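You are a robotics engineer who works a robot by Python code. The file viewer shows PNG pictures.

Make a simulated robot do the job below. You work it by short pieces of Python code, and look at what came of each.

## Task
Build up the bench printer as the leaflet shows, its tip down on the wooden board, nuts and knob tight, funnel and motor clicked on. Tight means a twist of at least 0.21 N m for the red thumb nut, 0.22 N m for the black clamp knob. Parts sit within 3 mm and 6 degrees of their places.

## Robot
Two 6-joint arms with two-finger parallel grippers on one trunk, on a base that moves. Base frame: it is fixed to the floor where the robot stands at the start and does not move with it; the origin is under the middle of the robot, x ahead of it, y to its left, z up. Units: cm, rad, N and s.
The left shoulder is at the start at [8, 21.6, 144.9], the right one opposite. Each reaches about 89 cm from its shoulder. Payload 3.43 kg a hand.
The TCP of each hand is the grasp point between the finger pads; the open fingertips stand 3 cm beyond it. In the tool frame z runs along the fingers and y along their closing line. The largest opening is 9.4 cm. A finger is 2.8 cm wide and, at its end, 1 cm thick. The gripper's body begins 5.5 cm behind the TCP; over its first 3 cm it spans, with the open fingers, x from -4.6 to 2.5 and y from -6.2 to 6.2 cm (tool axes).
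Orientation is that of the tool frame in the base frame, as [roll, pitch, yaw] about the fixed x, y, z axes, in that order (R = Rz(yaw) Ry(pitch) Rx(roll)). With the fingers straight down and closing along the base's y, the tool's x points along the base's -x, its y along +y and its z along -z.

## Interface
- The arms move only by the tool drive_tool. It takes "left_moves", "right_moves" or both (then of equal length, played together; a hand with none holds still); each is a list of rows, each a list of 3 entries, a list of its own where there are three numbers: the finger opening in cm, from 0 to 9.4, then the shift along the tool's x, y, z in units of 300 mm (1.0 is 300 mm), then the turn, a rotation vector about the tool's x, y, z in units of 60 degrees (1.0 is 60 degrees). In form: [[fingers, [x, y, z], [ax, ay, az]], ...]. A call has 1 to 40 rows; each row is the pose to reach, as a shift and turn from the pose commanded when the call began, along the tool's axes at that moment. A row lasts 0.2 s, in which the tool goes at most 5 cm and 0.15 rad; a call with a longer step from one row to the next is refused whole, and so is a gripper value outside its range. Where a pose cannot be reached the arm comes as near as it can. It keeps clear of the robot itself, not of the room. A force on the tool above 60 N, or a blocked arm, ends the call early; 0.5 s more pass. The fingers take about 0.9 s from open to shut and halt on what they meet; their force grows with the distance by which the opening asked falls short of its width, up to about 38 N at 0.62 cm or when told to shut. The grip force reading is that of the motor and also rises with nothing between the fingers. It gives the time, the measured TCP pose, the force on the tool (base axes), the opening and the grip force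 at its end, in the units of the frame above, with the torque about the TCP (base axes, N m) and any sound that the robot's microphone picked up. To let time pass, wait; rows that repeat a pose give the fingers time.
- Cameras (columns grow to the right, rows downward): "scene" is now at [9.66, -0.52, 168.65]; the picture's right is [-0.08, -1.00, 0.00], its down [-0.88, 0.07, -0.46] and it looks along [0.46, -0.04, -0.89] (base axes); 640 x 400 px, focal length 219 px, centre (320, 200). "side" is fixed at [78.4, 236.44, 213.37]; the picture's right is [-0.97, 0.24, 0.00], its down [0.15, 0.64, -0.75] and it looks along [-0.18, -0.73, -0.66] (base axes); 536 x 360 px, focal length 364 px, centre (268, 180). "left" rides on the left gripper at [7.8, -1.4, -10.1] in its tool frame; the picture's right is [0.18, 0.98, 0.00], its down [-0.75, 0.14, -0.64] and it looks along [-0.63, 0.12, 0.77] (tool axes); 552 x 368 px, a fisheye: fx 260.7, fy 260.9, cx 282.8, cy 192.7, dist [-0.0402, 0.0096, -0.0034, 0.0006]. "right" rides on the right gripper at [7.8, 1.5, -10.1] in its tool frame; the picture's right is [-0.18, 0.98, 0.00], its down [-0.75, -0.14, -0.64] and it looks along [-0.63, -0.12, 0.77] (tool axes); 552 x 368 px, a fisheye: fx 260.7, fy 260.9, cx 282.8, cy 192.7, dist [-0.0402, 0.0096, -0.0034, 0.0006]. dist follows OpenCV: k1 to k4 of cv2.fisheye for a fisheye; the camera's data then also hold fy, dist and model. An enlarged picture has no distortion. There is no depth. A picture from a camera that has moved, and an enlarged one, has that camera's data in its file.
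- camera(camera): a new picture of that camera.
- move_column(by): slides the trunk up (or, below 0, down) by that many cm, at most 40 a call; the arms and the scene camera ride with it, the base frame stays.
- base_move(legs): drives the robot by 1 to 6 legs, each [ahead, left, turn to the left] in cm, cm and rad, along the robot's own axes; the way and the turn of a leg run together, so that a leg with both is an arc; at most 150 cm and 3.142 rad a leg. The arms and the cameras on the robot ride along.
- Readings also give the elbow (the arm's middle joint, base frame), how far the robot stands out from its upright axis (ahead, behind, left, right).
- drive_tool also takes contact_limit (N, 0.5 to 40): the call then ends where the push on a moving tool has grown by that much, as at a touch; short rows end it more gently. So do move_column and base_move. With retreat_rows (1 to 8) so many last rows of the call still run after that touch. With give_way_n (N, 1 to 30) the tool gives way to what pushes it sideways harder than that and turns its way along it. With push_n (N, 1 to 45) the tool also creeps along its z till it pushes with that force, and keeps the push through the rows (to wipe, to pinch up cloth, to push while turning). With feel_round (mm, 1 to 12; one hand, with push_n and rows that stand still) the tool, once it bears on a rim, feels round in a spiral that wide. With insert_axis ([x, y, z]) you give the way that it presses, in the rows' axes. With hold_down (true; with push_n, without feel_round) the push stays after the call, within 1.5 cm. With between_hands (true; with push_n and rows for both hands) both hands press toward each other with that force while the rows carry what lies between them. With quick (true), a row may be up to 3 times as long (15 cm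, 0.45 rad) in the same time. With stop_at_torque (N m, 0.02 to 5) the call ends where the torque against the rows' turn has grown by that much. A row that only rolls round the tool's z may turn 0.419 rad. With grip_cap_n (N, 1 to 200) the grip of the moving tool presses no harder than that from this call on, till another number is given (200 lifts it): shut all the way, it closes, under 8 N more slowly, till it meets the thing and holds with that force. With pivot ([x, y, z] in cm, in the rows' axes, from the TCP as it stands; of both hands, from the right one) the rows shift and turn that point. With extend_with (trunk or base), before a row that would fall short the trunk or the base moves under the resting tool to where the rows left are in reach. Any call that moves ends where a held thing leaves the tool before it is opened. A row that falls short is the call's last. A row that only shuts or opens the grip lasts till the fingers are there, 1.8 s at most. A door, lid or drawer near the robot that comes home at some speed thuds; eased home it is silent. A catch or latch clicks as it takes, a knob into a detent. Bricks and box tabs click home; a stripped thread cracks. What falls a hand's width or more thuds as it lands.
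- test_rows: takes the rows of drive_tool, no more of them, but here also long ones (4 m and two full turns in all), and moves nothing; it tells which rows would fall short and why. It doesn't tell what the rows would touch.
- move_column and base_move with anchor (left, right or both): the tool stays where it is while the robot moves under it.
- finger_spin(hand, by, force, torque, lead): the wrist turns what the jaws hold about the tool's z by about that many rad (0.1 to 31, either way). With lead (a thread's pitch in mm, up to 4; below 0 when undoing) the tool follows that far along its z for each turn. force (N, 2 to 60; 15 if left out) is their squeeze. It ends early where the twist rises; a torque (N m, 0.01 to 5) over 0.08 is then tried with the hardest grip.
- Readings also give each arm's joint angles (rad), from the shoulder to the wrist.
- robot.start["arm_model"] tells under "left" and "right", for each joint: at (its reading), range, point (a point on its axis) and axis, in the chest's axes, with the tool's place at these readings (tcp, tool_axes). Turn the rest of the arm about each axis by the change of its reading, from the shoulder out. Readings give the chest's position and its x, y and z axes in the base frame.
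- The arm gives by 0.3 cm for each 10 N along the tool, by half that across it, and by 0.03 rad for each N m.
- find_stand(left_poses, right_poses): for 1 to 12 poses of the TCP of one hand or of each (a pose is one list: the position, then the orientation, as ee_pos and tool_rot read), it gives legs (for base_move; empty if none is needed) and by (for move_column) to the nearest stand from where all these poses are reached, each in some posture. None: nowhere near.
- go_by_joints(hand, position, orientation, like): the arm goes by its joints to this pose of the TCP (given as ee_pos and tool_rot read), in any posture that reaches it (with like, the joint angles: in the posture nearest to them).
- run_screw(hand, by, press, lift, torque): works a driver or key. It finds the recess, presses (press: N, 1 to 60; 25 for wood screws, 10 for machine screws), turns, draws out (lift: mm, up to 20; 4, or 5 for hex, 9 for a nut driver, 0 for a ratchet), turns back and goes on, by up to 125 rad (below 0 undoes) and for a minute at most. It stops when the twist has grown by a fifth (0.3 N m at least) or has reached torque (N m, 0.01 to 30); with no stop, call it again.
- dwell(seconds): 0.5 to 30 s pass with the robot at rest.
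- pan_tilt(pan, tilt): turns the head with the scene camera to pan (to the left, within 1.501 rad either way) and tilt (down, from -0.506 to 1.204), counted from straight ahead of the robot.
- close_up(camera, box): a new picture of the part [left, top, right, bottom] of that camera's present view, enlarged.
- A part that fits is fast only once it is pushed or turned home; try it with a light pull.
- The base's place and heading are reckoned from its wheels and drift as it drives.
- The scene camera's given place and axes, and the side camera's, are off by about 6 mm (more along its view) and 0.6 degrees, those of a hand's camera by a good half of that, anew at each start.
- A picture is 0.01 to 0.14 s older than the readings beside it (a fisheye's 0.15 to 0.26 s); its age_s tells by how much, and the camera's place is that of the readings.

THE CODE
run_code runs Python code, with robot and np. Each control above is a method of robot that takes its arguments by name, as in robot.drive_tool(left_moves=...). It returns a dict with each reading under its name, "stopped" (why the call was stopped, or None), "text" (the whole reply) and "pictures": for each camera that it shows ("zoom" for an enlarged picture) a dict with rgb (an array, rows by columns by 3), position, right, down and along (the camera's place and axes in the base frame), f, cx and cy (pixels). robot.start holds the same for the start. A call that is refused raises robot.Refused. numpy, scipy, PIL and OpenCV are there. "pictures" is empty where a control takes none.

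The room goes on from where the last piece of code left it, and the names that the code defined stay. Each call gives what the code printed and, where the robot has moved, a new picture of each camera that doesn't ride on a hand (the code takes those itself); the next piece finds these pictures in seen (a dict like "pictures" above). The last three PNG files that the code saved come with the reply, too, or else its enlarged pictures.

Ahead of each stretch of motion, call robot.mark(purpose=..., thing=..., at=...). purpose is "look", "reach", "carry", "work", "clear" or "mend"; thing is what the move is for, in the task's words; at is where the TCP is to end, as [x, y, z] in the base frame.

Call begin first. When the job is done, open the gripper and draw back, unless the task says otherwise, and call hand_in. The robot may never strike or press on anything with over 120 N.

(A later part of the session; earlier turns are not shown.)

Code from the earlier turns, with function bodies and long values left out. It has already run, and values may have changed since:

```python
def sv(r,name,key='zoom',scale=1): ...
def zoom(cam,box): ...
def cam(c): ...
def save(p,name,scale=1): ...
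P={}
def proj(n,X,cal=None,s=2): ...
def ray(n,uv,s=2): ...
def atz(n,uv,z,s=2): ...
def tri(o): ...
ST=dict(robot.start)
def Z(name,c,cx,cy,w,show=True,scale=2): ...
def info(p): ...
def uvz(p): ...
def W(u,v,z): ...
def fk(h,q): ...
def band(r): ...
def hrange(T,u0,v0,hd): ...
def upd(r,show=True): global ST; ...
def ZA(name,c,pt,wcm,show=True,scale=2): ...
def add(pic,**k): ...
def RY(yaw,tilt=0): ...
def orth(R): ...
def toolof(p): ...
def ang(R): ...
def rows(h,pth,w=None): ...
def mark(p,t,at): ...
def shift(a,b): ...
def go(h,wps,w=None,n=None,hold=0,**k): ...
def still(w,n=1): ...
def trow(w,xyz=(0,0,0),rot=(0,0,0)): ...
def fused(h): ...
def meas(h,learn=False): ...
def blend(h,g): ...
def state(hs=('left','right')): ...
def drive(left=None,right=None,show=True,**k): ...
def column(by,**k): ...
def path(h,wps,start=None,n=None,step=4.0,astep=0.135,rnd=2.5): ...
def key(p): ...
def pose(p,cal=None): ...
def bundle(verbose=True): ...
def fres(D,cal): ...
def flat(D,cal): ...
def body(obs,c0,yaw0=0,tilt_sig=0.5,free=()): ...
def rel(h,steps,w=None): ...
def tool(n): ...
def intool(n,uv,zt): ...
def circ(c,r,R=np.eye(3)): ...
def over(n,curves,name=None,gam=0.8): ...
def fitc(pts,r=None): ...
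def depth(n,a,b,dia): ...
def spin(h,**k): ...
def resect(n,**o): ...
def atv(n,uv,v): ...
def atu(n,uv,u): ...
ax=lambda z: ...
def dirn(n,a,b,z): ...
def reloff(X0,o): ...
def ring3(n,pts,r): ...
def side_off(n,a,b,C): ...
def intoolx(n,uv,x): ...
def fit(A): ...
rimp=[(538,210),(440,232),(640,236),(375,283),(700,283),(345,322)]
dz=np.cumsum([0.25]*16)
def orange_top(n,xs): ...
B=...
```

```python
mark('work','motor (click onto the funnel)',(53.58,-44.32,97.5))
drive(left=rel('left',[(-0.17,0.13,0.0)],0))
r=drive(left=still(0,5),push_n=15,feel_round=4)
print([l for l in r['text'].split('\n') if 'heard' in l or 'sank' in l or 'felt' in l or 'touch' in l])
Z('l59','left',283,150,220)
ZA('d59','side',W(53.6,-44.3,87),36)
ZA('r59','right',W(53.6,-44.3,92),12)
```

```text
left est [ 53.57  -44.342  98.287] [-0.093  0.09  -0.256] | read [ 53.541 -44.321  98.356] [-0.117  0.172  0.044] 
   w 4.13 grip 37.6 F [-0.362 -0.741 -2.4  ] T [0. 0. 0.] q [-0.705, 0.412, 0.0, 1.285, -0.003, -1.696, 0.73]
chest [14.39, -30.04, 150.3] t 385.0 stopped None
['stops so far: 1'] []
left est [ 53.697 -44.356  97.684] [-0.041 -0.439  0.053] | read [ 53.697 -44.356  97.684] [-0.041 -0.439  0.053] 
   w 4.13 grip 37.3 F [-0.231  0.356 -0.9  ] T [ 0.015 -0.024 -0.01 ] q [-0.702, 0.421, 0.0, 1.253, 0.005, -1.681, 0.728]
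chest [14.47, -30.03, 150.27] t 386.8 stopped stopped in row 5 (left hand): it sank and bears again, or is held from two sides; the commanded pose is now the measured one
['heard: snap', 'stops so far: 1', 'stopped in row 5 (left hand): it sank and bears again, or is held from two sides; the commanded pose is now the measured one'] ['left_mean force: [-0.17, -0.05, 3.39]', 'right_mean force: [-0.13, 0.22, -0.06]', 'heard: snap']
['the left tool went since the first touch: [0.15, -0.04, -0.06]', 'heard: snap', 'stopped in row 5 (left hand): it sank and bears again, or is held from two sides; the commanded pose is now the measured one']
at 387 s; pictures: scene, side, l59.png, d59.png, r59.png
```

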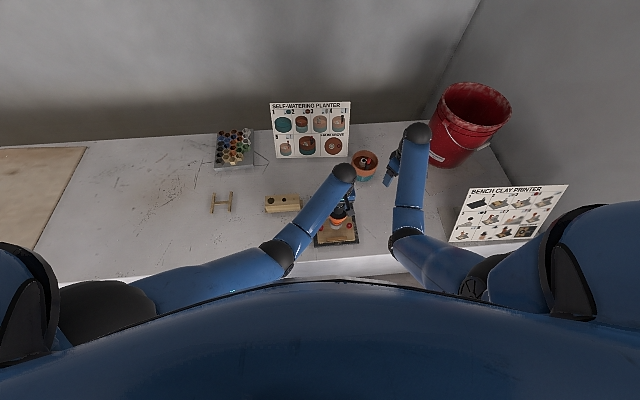

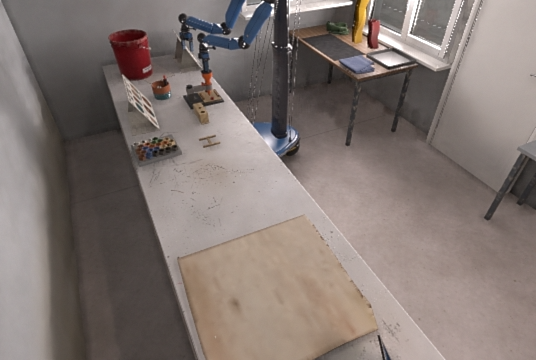

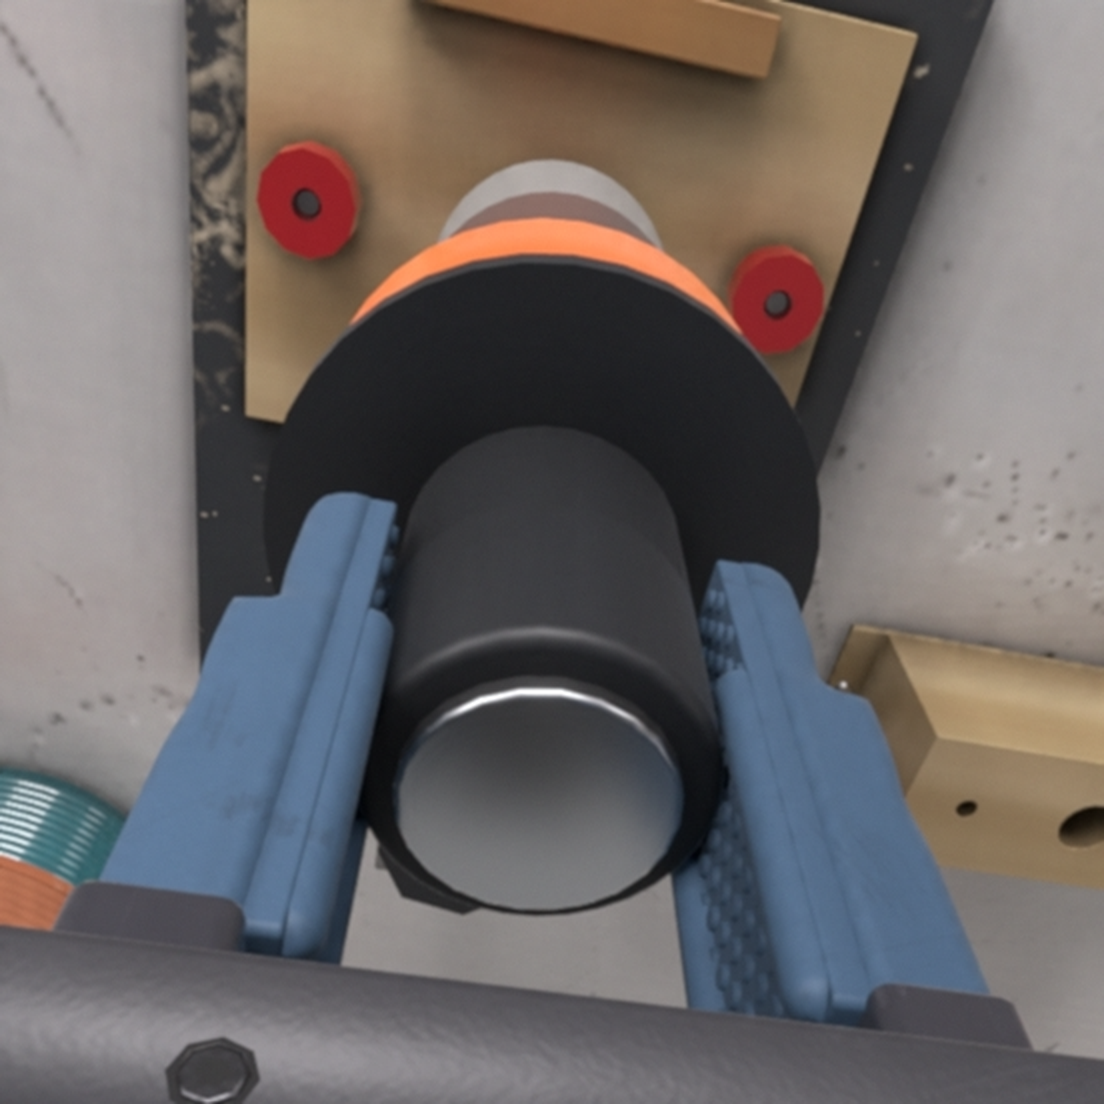

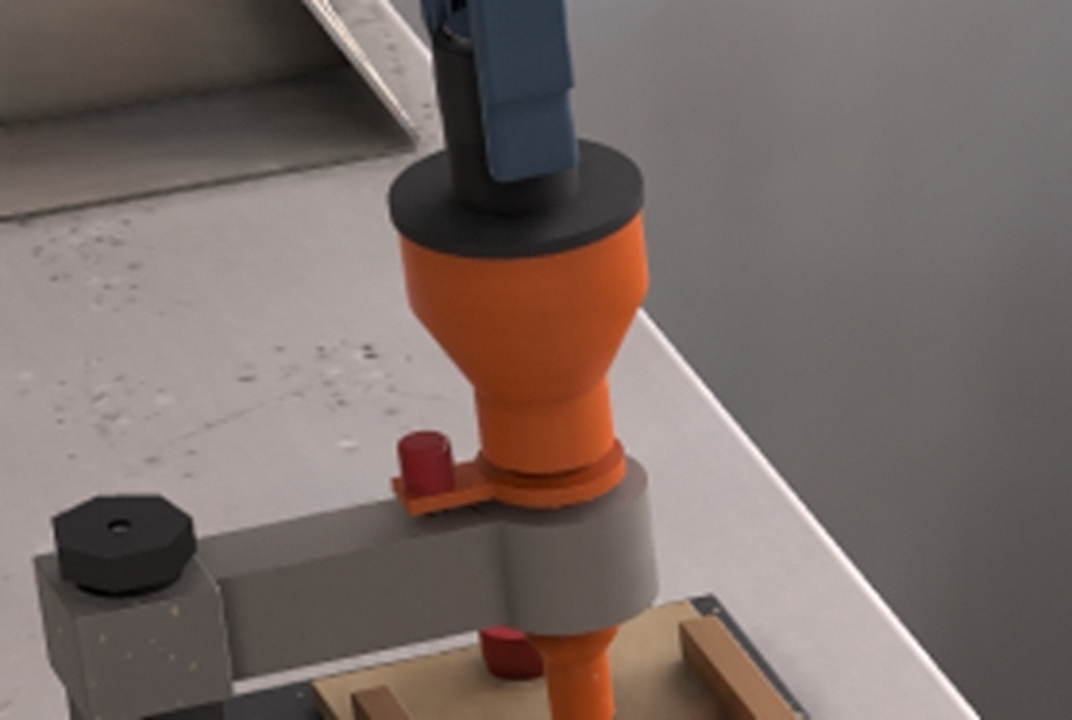

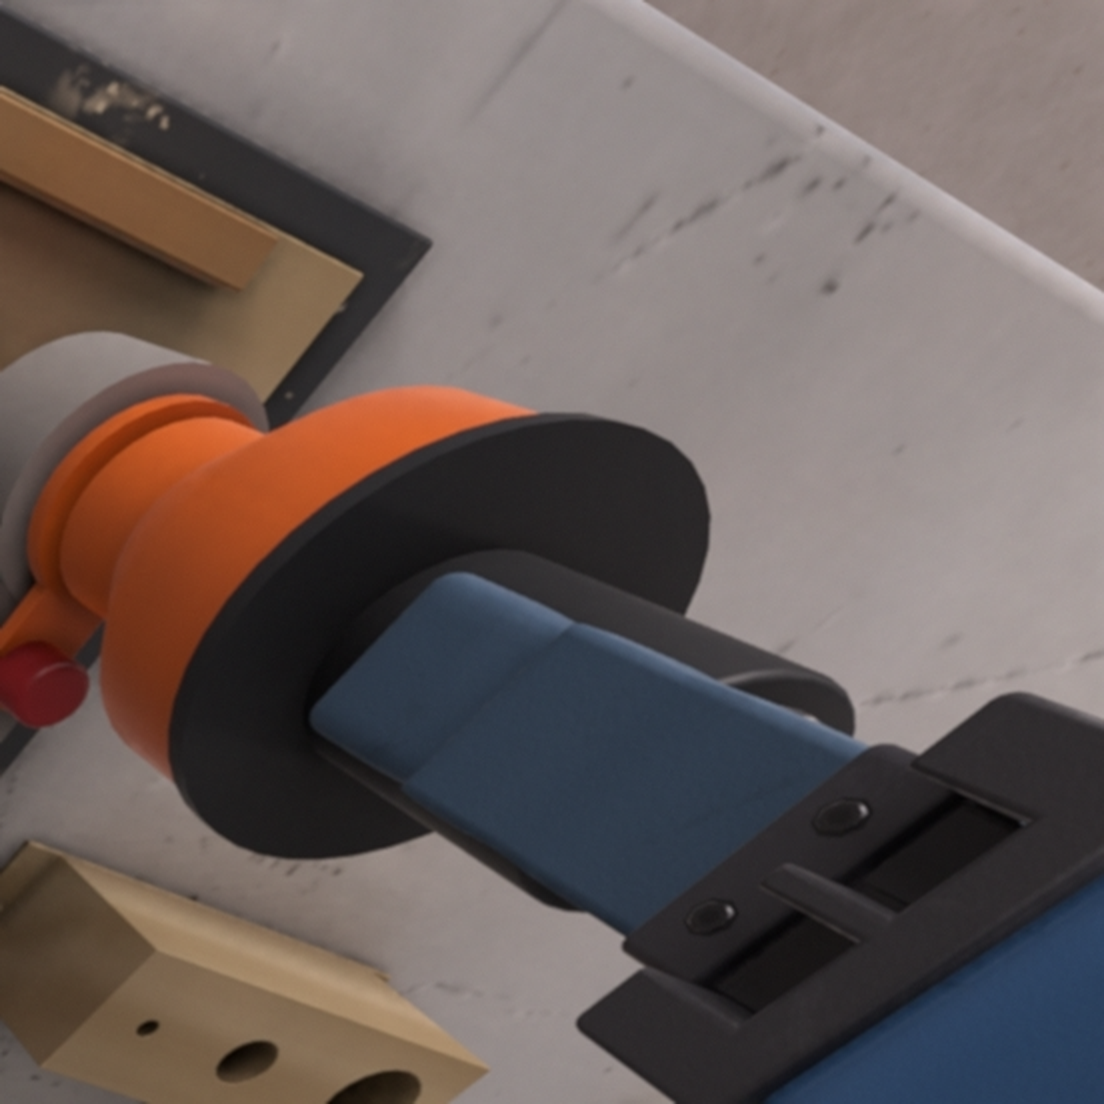

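```python
ZA('d59t','side',W(53.4,-44.3,83),34)
mark('work','motor (light pull to check the click)',(53.55,-44.35,98.15))
drive(left=rel('left',[(-0.05,0,0.17),(-0.10,0,0.34),(-0.14,0,0.48)],0),contact_limit=9)
ZA('d60t','side',W(53.4,-44.3,83),34)
```

```text
left est [ 53.546 -44.329  98.15 ] [-0.044 -0.421  0.054] | read [ 53.513 -44.249  98.109] [-0.052 -0.369  0.056] 
   w 4.13 grip 38.2 F [ 0.447 -0.3   -5.7  ] T [ 0.039 -0.059  0.01 ] q [-0.703, 0.419, 0.0, 1.269, 0.005, -1.693, 0.73]
chest [14.42, -30.03, 150.28] t 387.7 stopped None
['stops so far: 1'] []
at 388 s; pictures: scene, side, d59t.png, d60t.png
```

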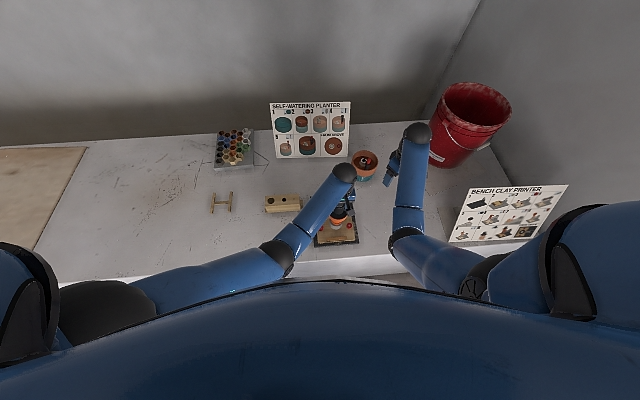

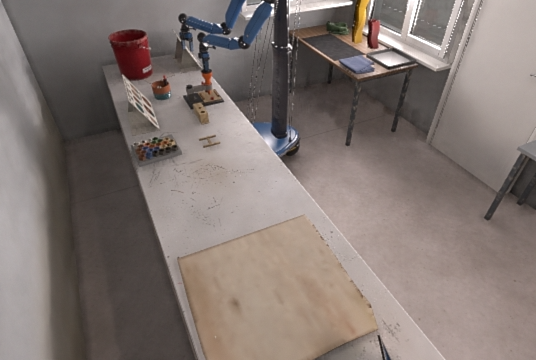

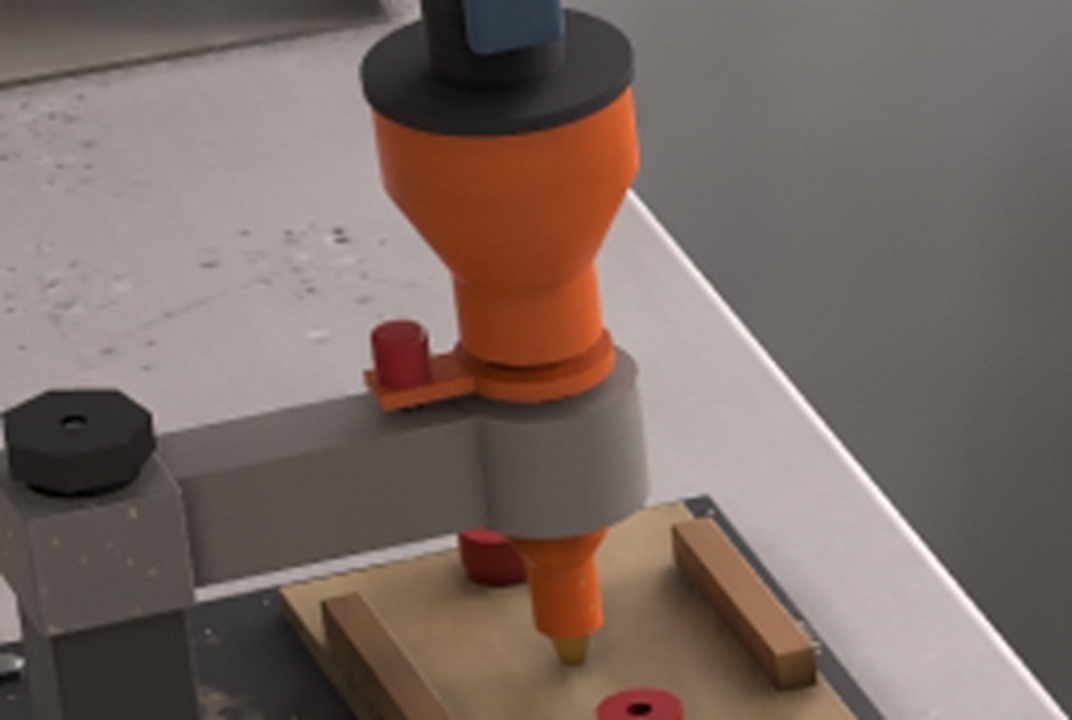

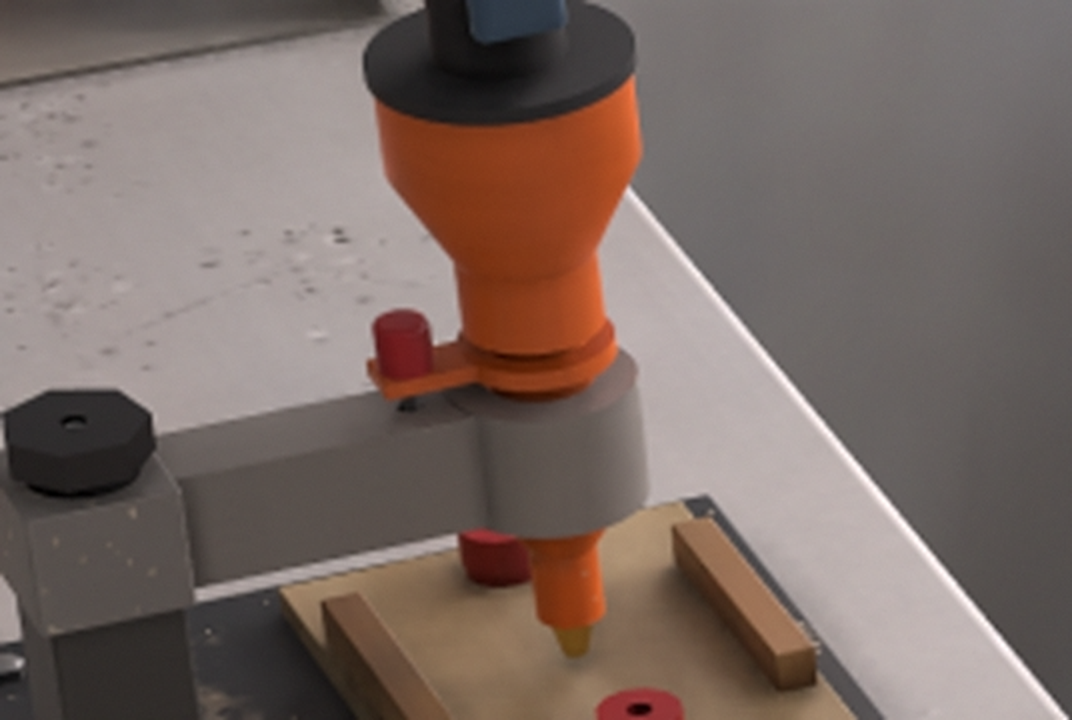

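```python
print('tip',atv('d60t',(574,652),-44.33),'low',atv('d60t',((537+606)/2,612),-44.33),'ring',atv('d60t',(637,372),-44.33),'disc',atv('d60t',((363+635)/2,56),-44.33))
ZA('d60u','side',W(53.4,-44.3,79),20)
ZA('s60','scene',W(53.6,-44.3,84),24)
Z('l60','left',283,150,220)
```

```text
tip [ 53.257 -44.33   72.734] low [ 53.19  -44.33   74.147] ring [ 50.156 -44.33   81.877] disc [ 53.497 -44.33   93.152]
at 388 s; pictures: d60u.png, s60.png, l60.png
```

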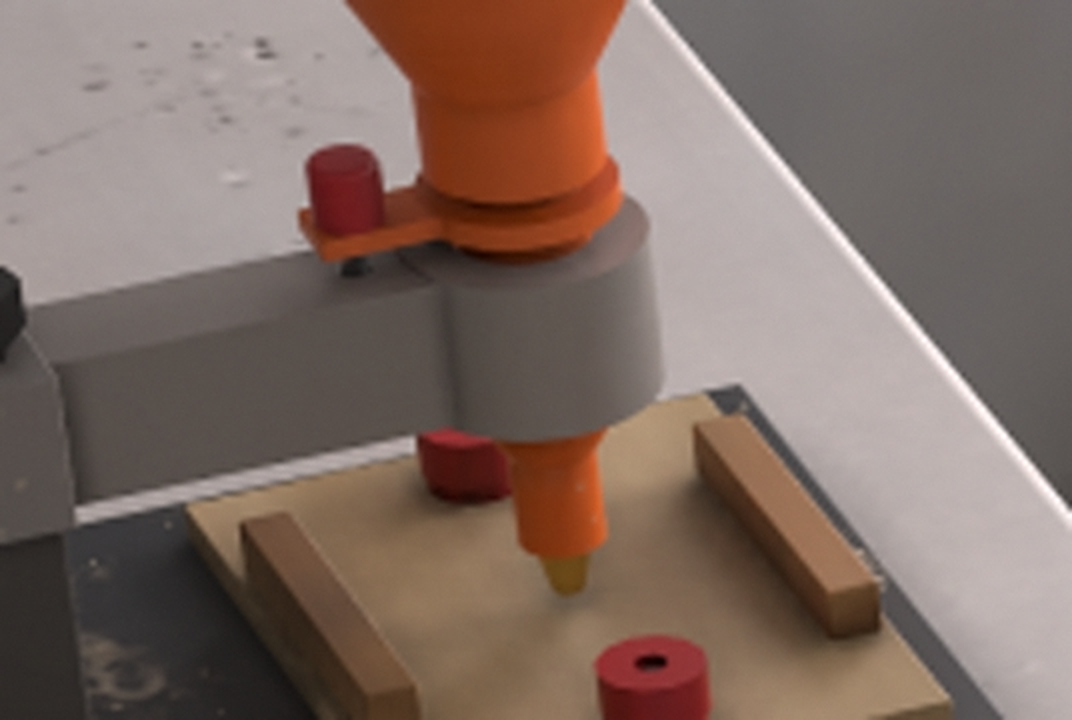

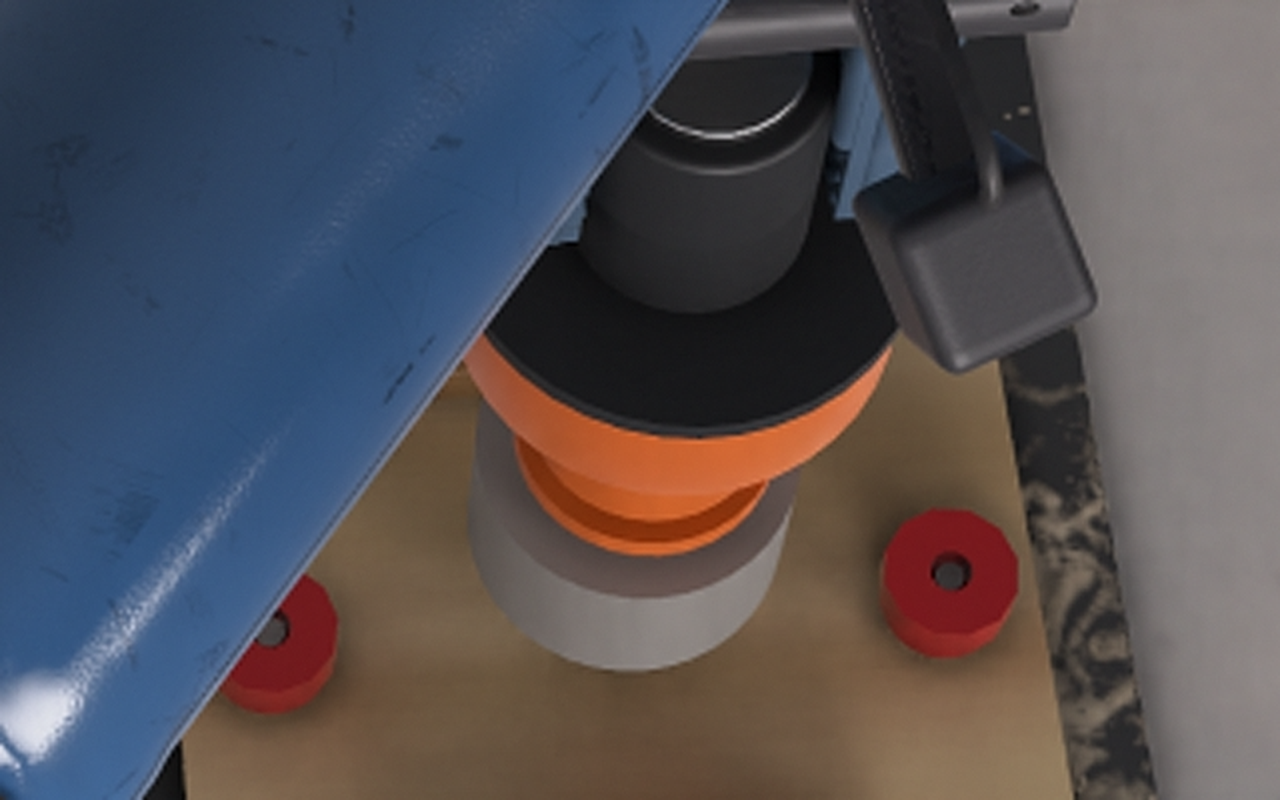

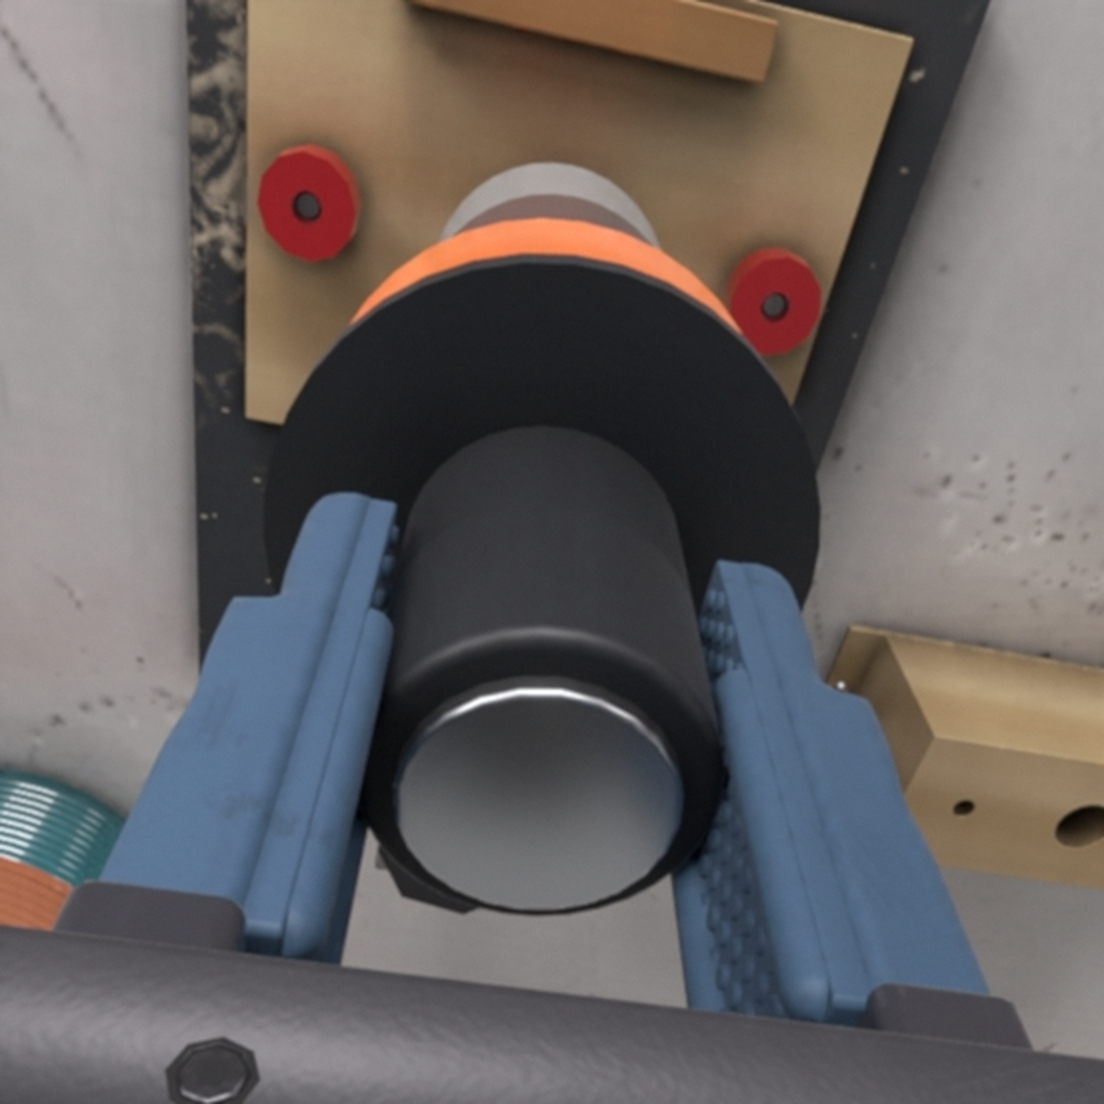

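```python
mark('work','motor (set back, tip on the board)',(53.55,-44.34,97.6))
drive(left=[trow(0,(0,0,z),(0,a,0)) for z,a in((0.08,-0.25),(0.17,-0.42),(0.3,-0.42),(0.42,-0.42),(0.53,-0.42),(0.62,-0.42))],contact_limit=8)
ZA('d61u','side',W(53.4,-44.3,79),20)
```

```text
left est [ 53.54  -44.347  97.564] [-0.05  -0.032  0.039] | read [ 53.533 -44.403  97.664] [-0.069 -0.126 -0.006] 
   w 4.13 grip 37.7 F [-0.477  1.124  0.4  ] T [ 0.022  0.057 -0.01 ] q [-0.705, 0.419, 0.0, 1.255, 0.002, -1.676, 0.73]
chest [14.28, -30.08, 150.2] t 389.1 stopped None
['stops so far: 1'] []
at 389 s; pictures: scene, side, d61u.png
```

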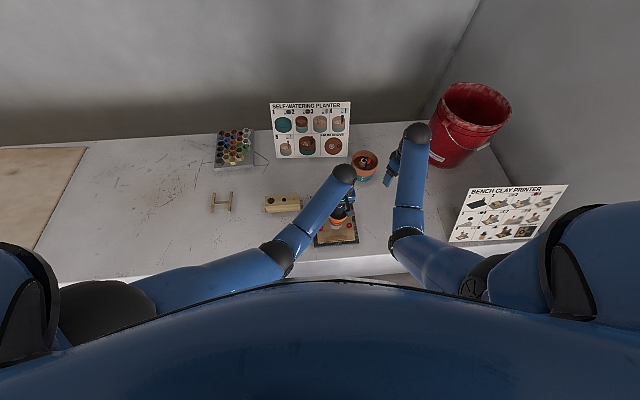

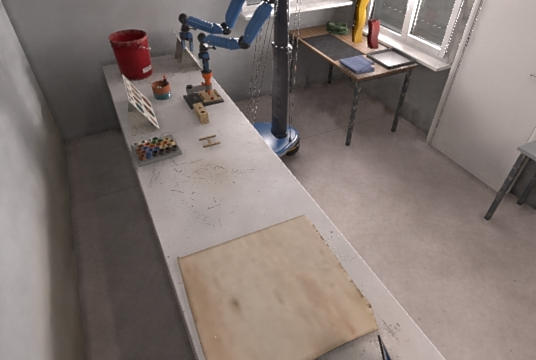

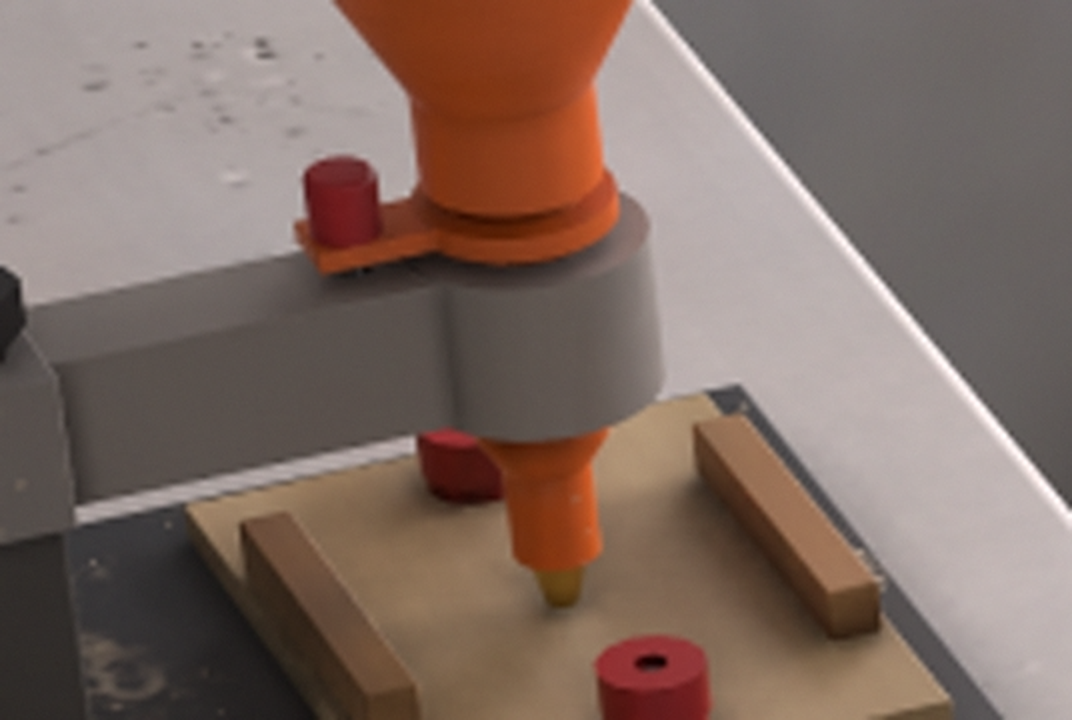

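```python
mark('clear','motor',(64,-16,105))
drive(left=still(6.6,1),show=False);print(ST['left_gripper_width'])
p=path('left',[((53.54,-44.35,104.6),RY(0)),((64,-16,105),RY(0))],rnd=2.0)
for q,_ in p[1]: print(np.round(uvz(q),2))
m=rows('left',p,6.6);t=robot.test_rows(left_moves=m)['text'];print(t)
if t.startswith('every'):
    drive(left=m)
    ZA('d62','side',W(57,-44.3,84),52)
    ZA('s62','scene',W(57,-44.3,80),42)
    ZA('r62','right',W(55,-44.3,86),17)
```

```text
6.67
[ 53.55 -44.34  98.64]
[ 53.55 -44.35 100.99]
[ 53.73 -43.84 104.08]
[ 54.8  -40.94 104.65]
[ 56.05 -37.54 104.7 ]
[ 57.31 -34.14 104.74]
[ 58.56 -30.75 104.79]
[ 59.81 -27.35 104.84]
[ 61.07 -23.95 104.89]
[ 62.32 -20.55 104.94]
[ 63.22 -18.11 104.97]
[ 63.75 -16.68 104.99]
[ 63.96 -16.1  105.  ]
[ 64. -16. 105.]
every row is in reach
left est [ 63.915 -15.93  104.952] [-0.058 -0.026 -0.05 ] | read [ 63.83  -15.86  104.905] [-0.115 -0.052 -0.1  ] 
   w 6.67 grip 0.1 F [ 0.119  0.077 -0.3  ] T [-0.004 -0.02   0.01 ] q [-0.075, 0.374, 0.0, 1.553, 0.002, -1.927, 0.101]
chest [14.29, -30.07, 150.19] t 393.3 stopped None
['stops so far: 1'] []
at 393 s; pictures: scene, side, d62.png, s62.png, r62.png
```

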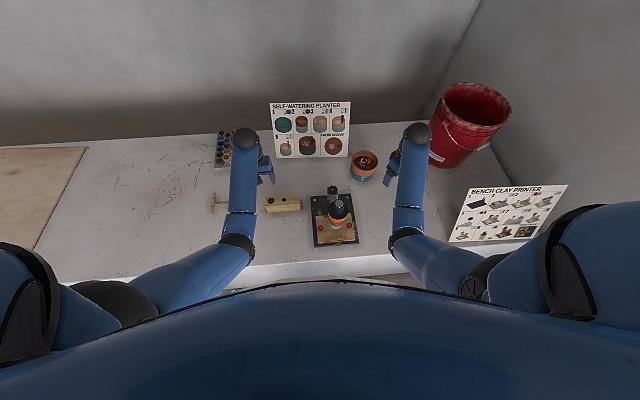

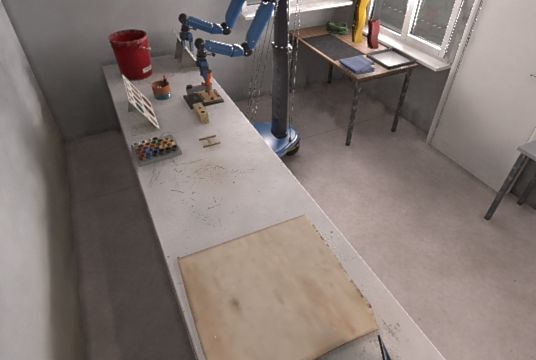

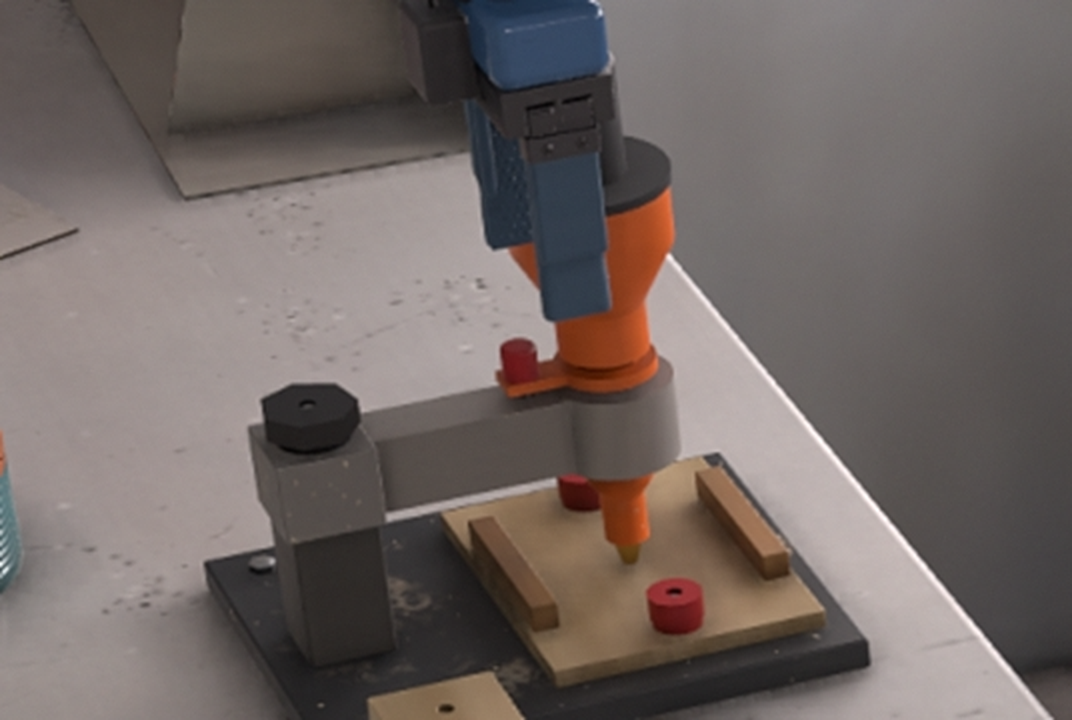

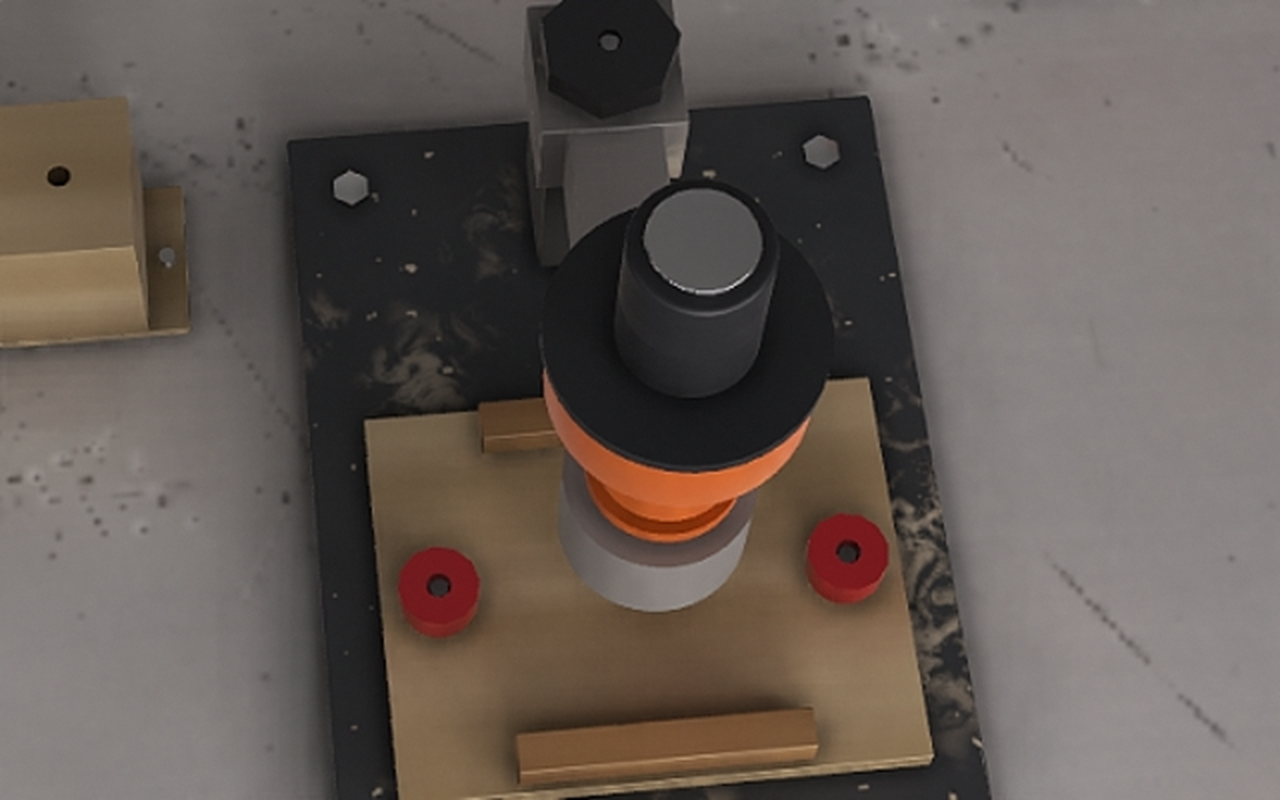

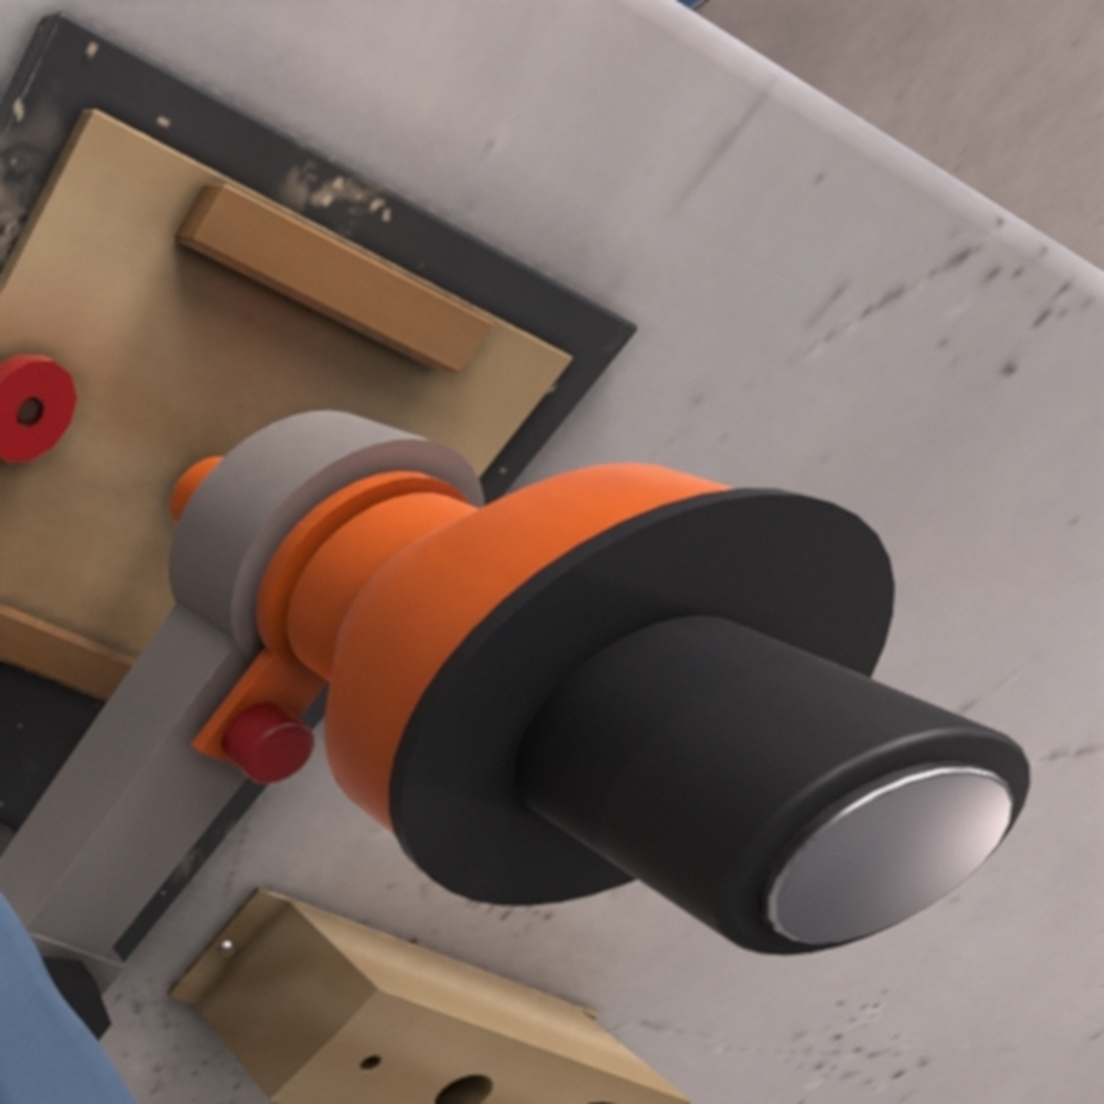

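```python
print('studs',uvz(atz('s62',(439,587),73.815)),uvz(atz('s62',(847,554),73.804)))
print('cap',uvz(tri({'s62':(703,240),'r62':(890,855)})),uvz(atz('s62',(703,240),98.6)))
print('disc',fit([uvz(atz('s62',q,92.8)) for q in [(541,338),(833,335),(690,468),(585,432),(792,428),(585,237)]]))
print('tip',atv('d62',(629,560),-44.35))
Z('lf2','scene',508,213,130)
ZA('d62u','side',W(53.4,-44.3,79),20)
from PIL import Image
a0=robot.start['pictures']['side']['rgb'];a1=robot.camera(camera='side')['pictures']['side']['rgb']
Image.fromarray(np.hstack([a0[10:200,90:290],a1[10:200,90:290]])).resize((1400,665),Image.LANCZOS).save('cmp.png')
```

```text
studs [ 53.403 -37.37   73.815] [ 53.3   -51.359  73.804]
cap [ 53.559 -44.404  98.747] [ 53.642 -44.423  98.6  ]
disc (array([ 53.527, -44.373]), np.float64(4.185))
tip [ 53.483 -44.35   72.431]
at 393 s; pictures: lf2.png, d62u.png, cmp.png
```

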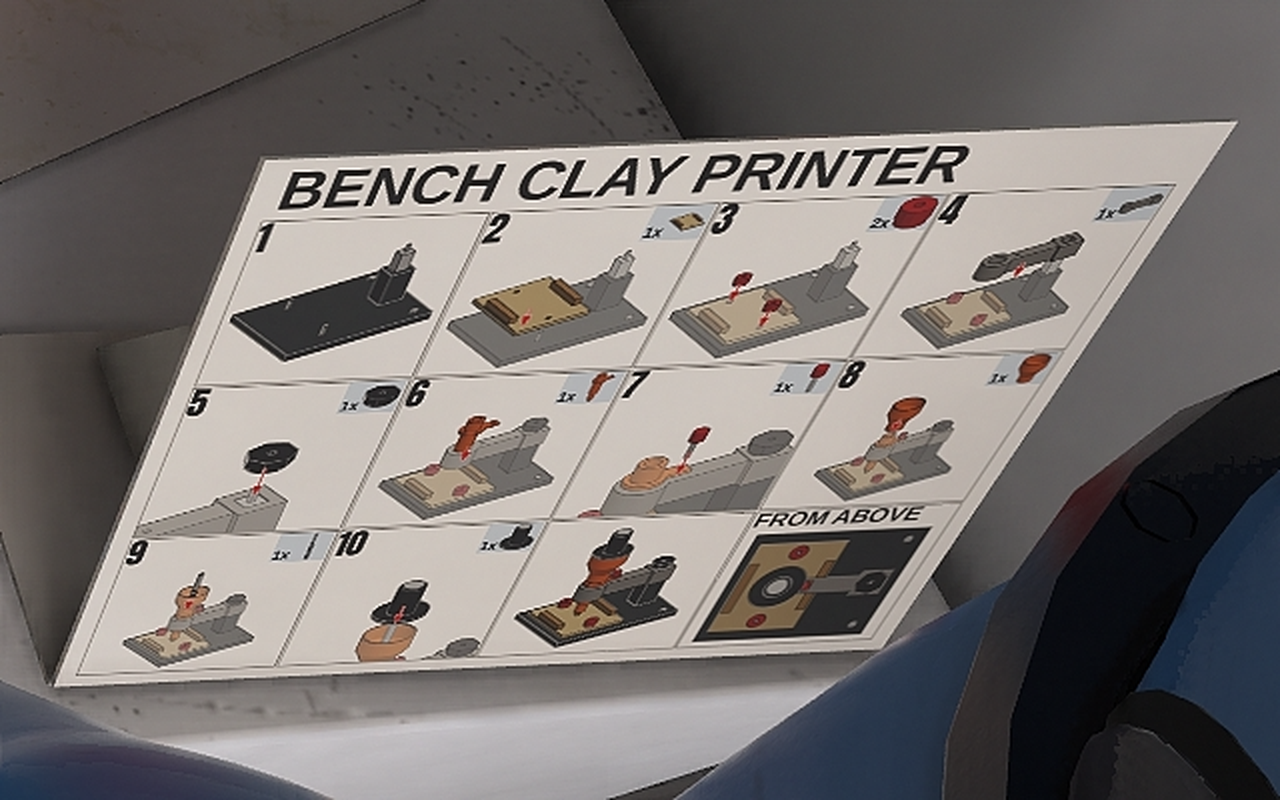

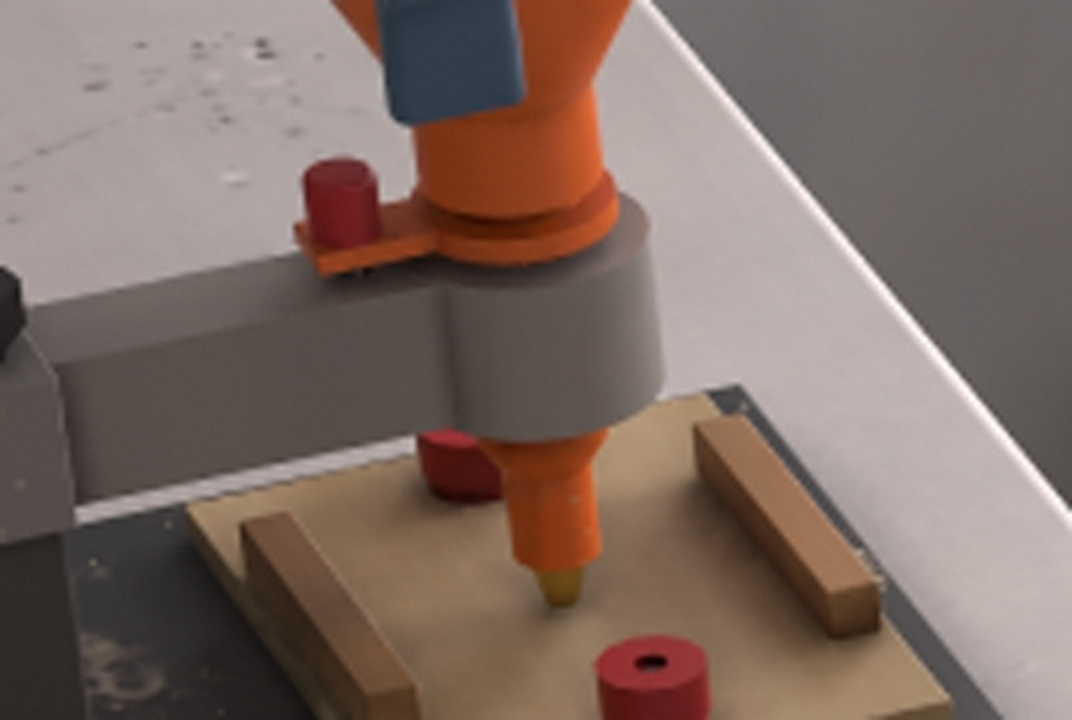

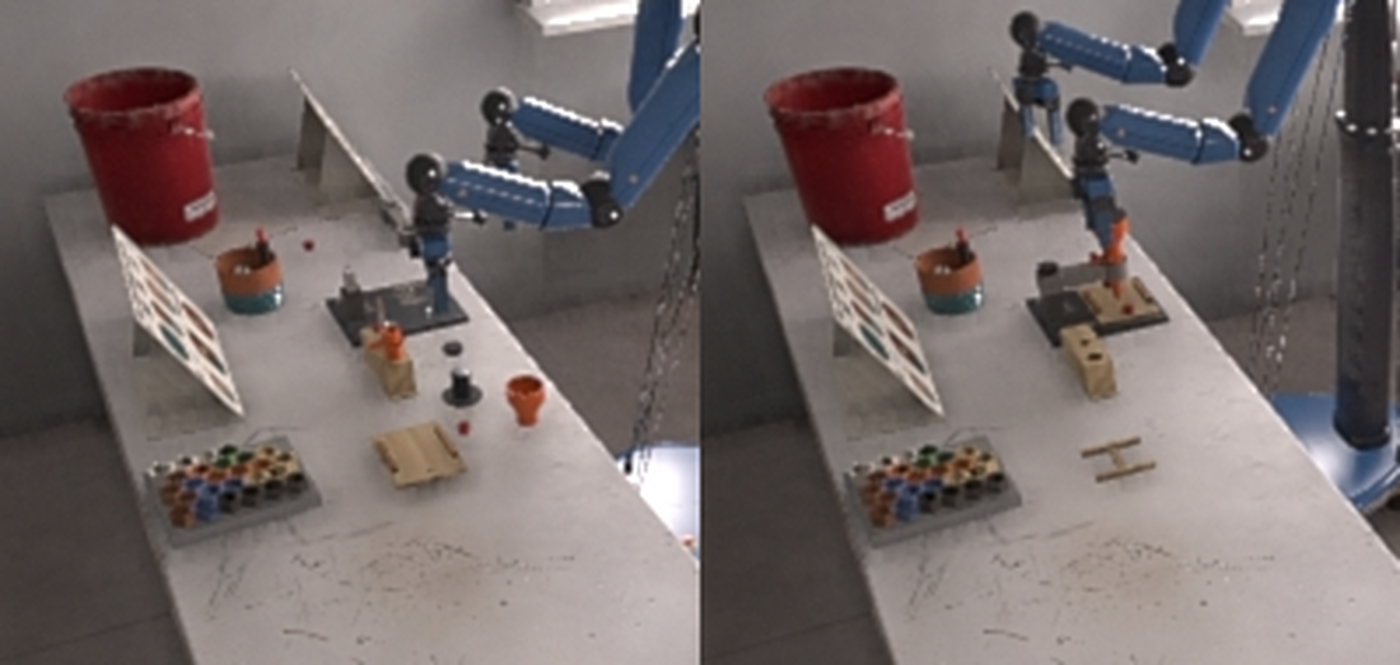

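Request:
hand_in()

```text
Handed in.
```

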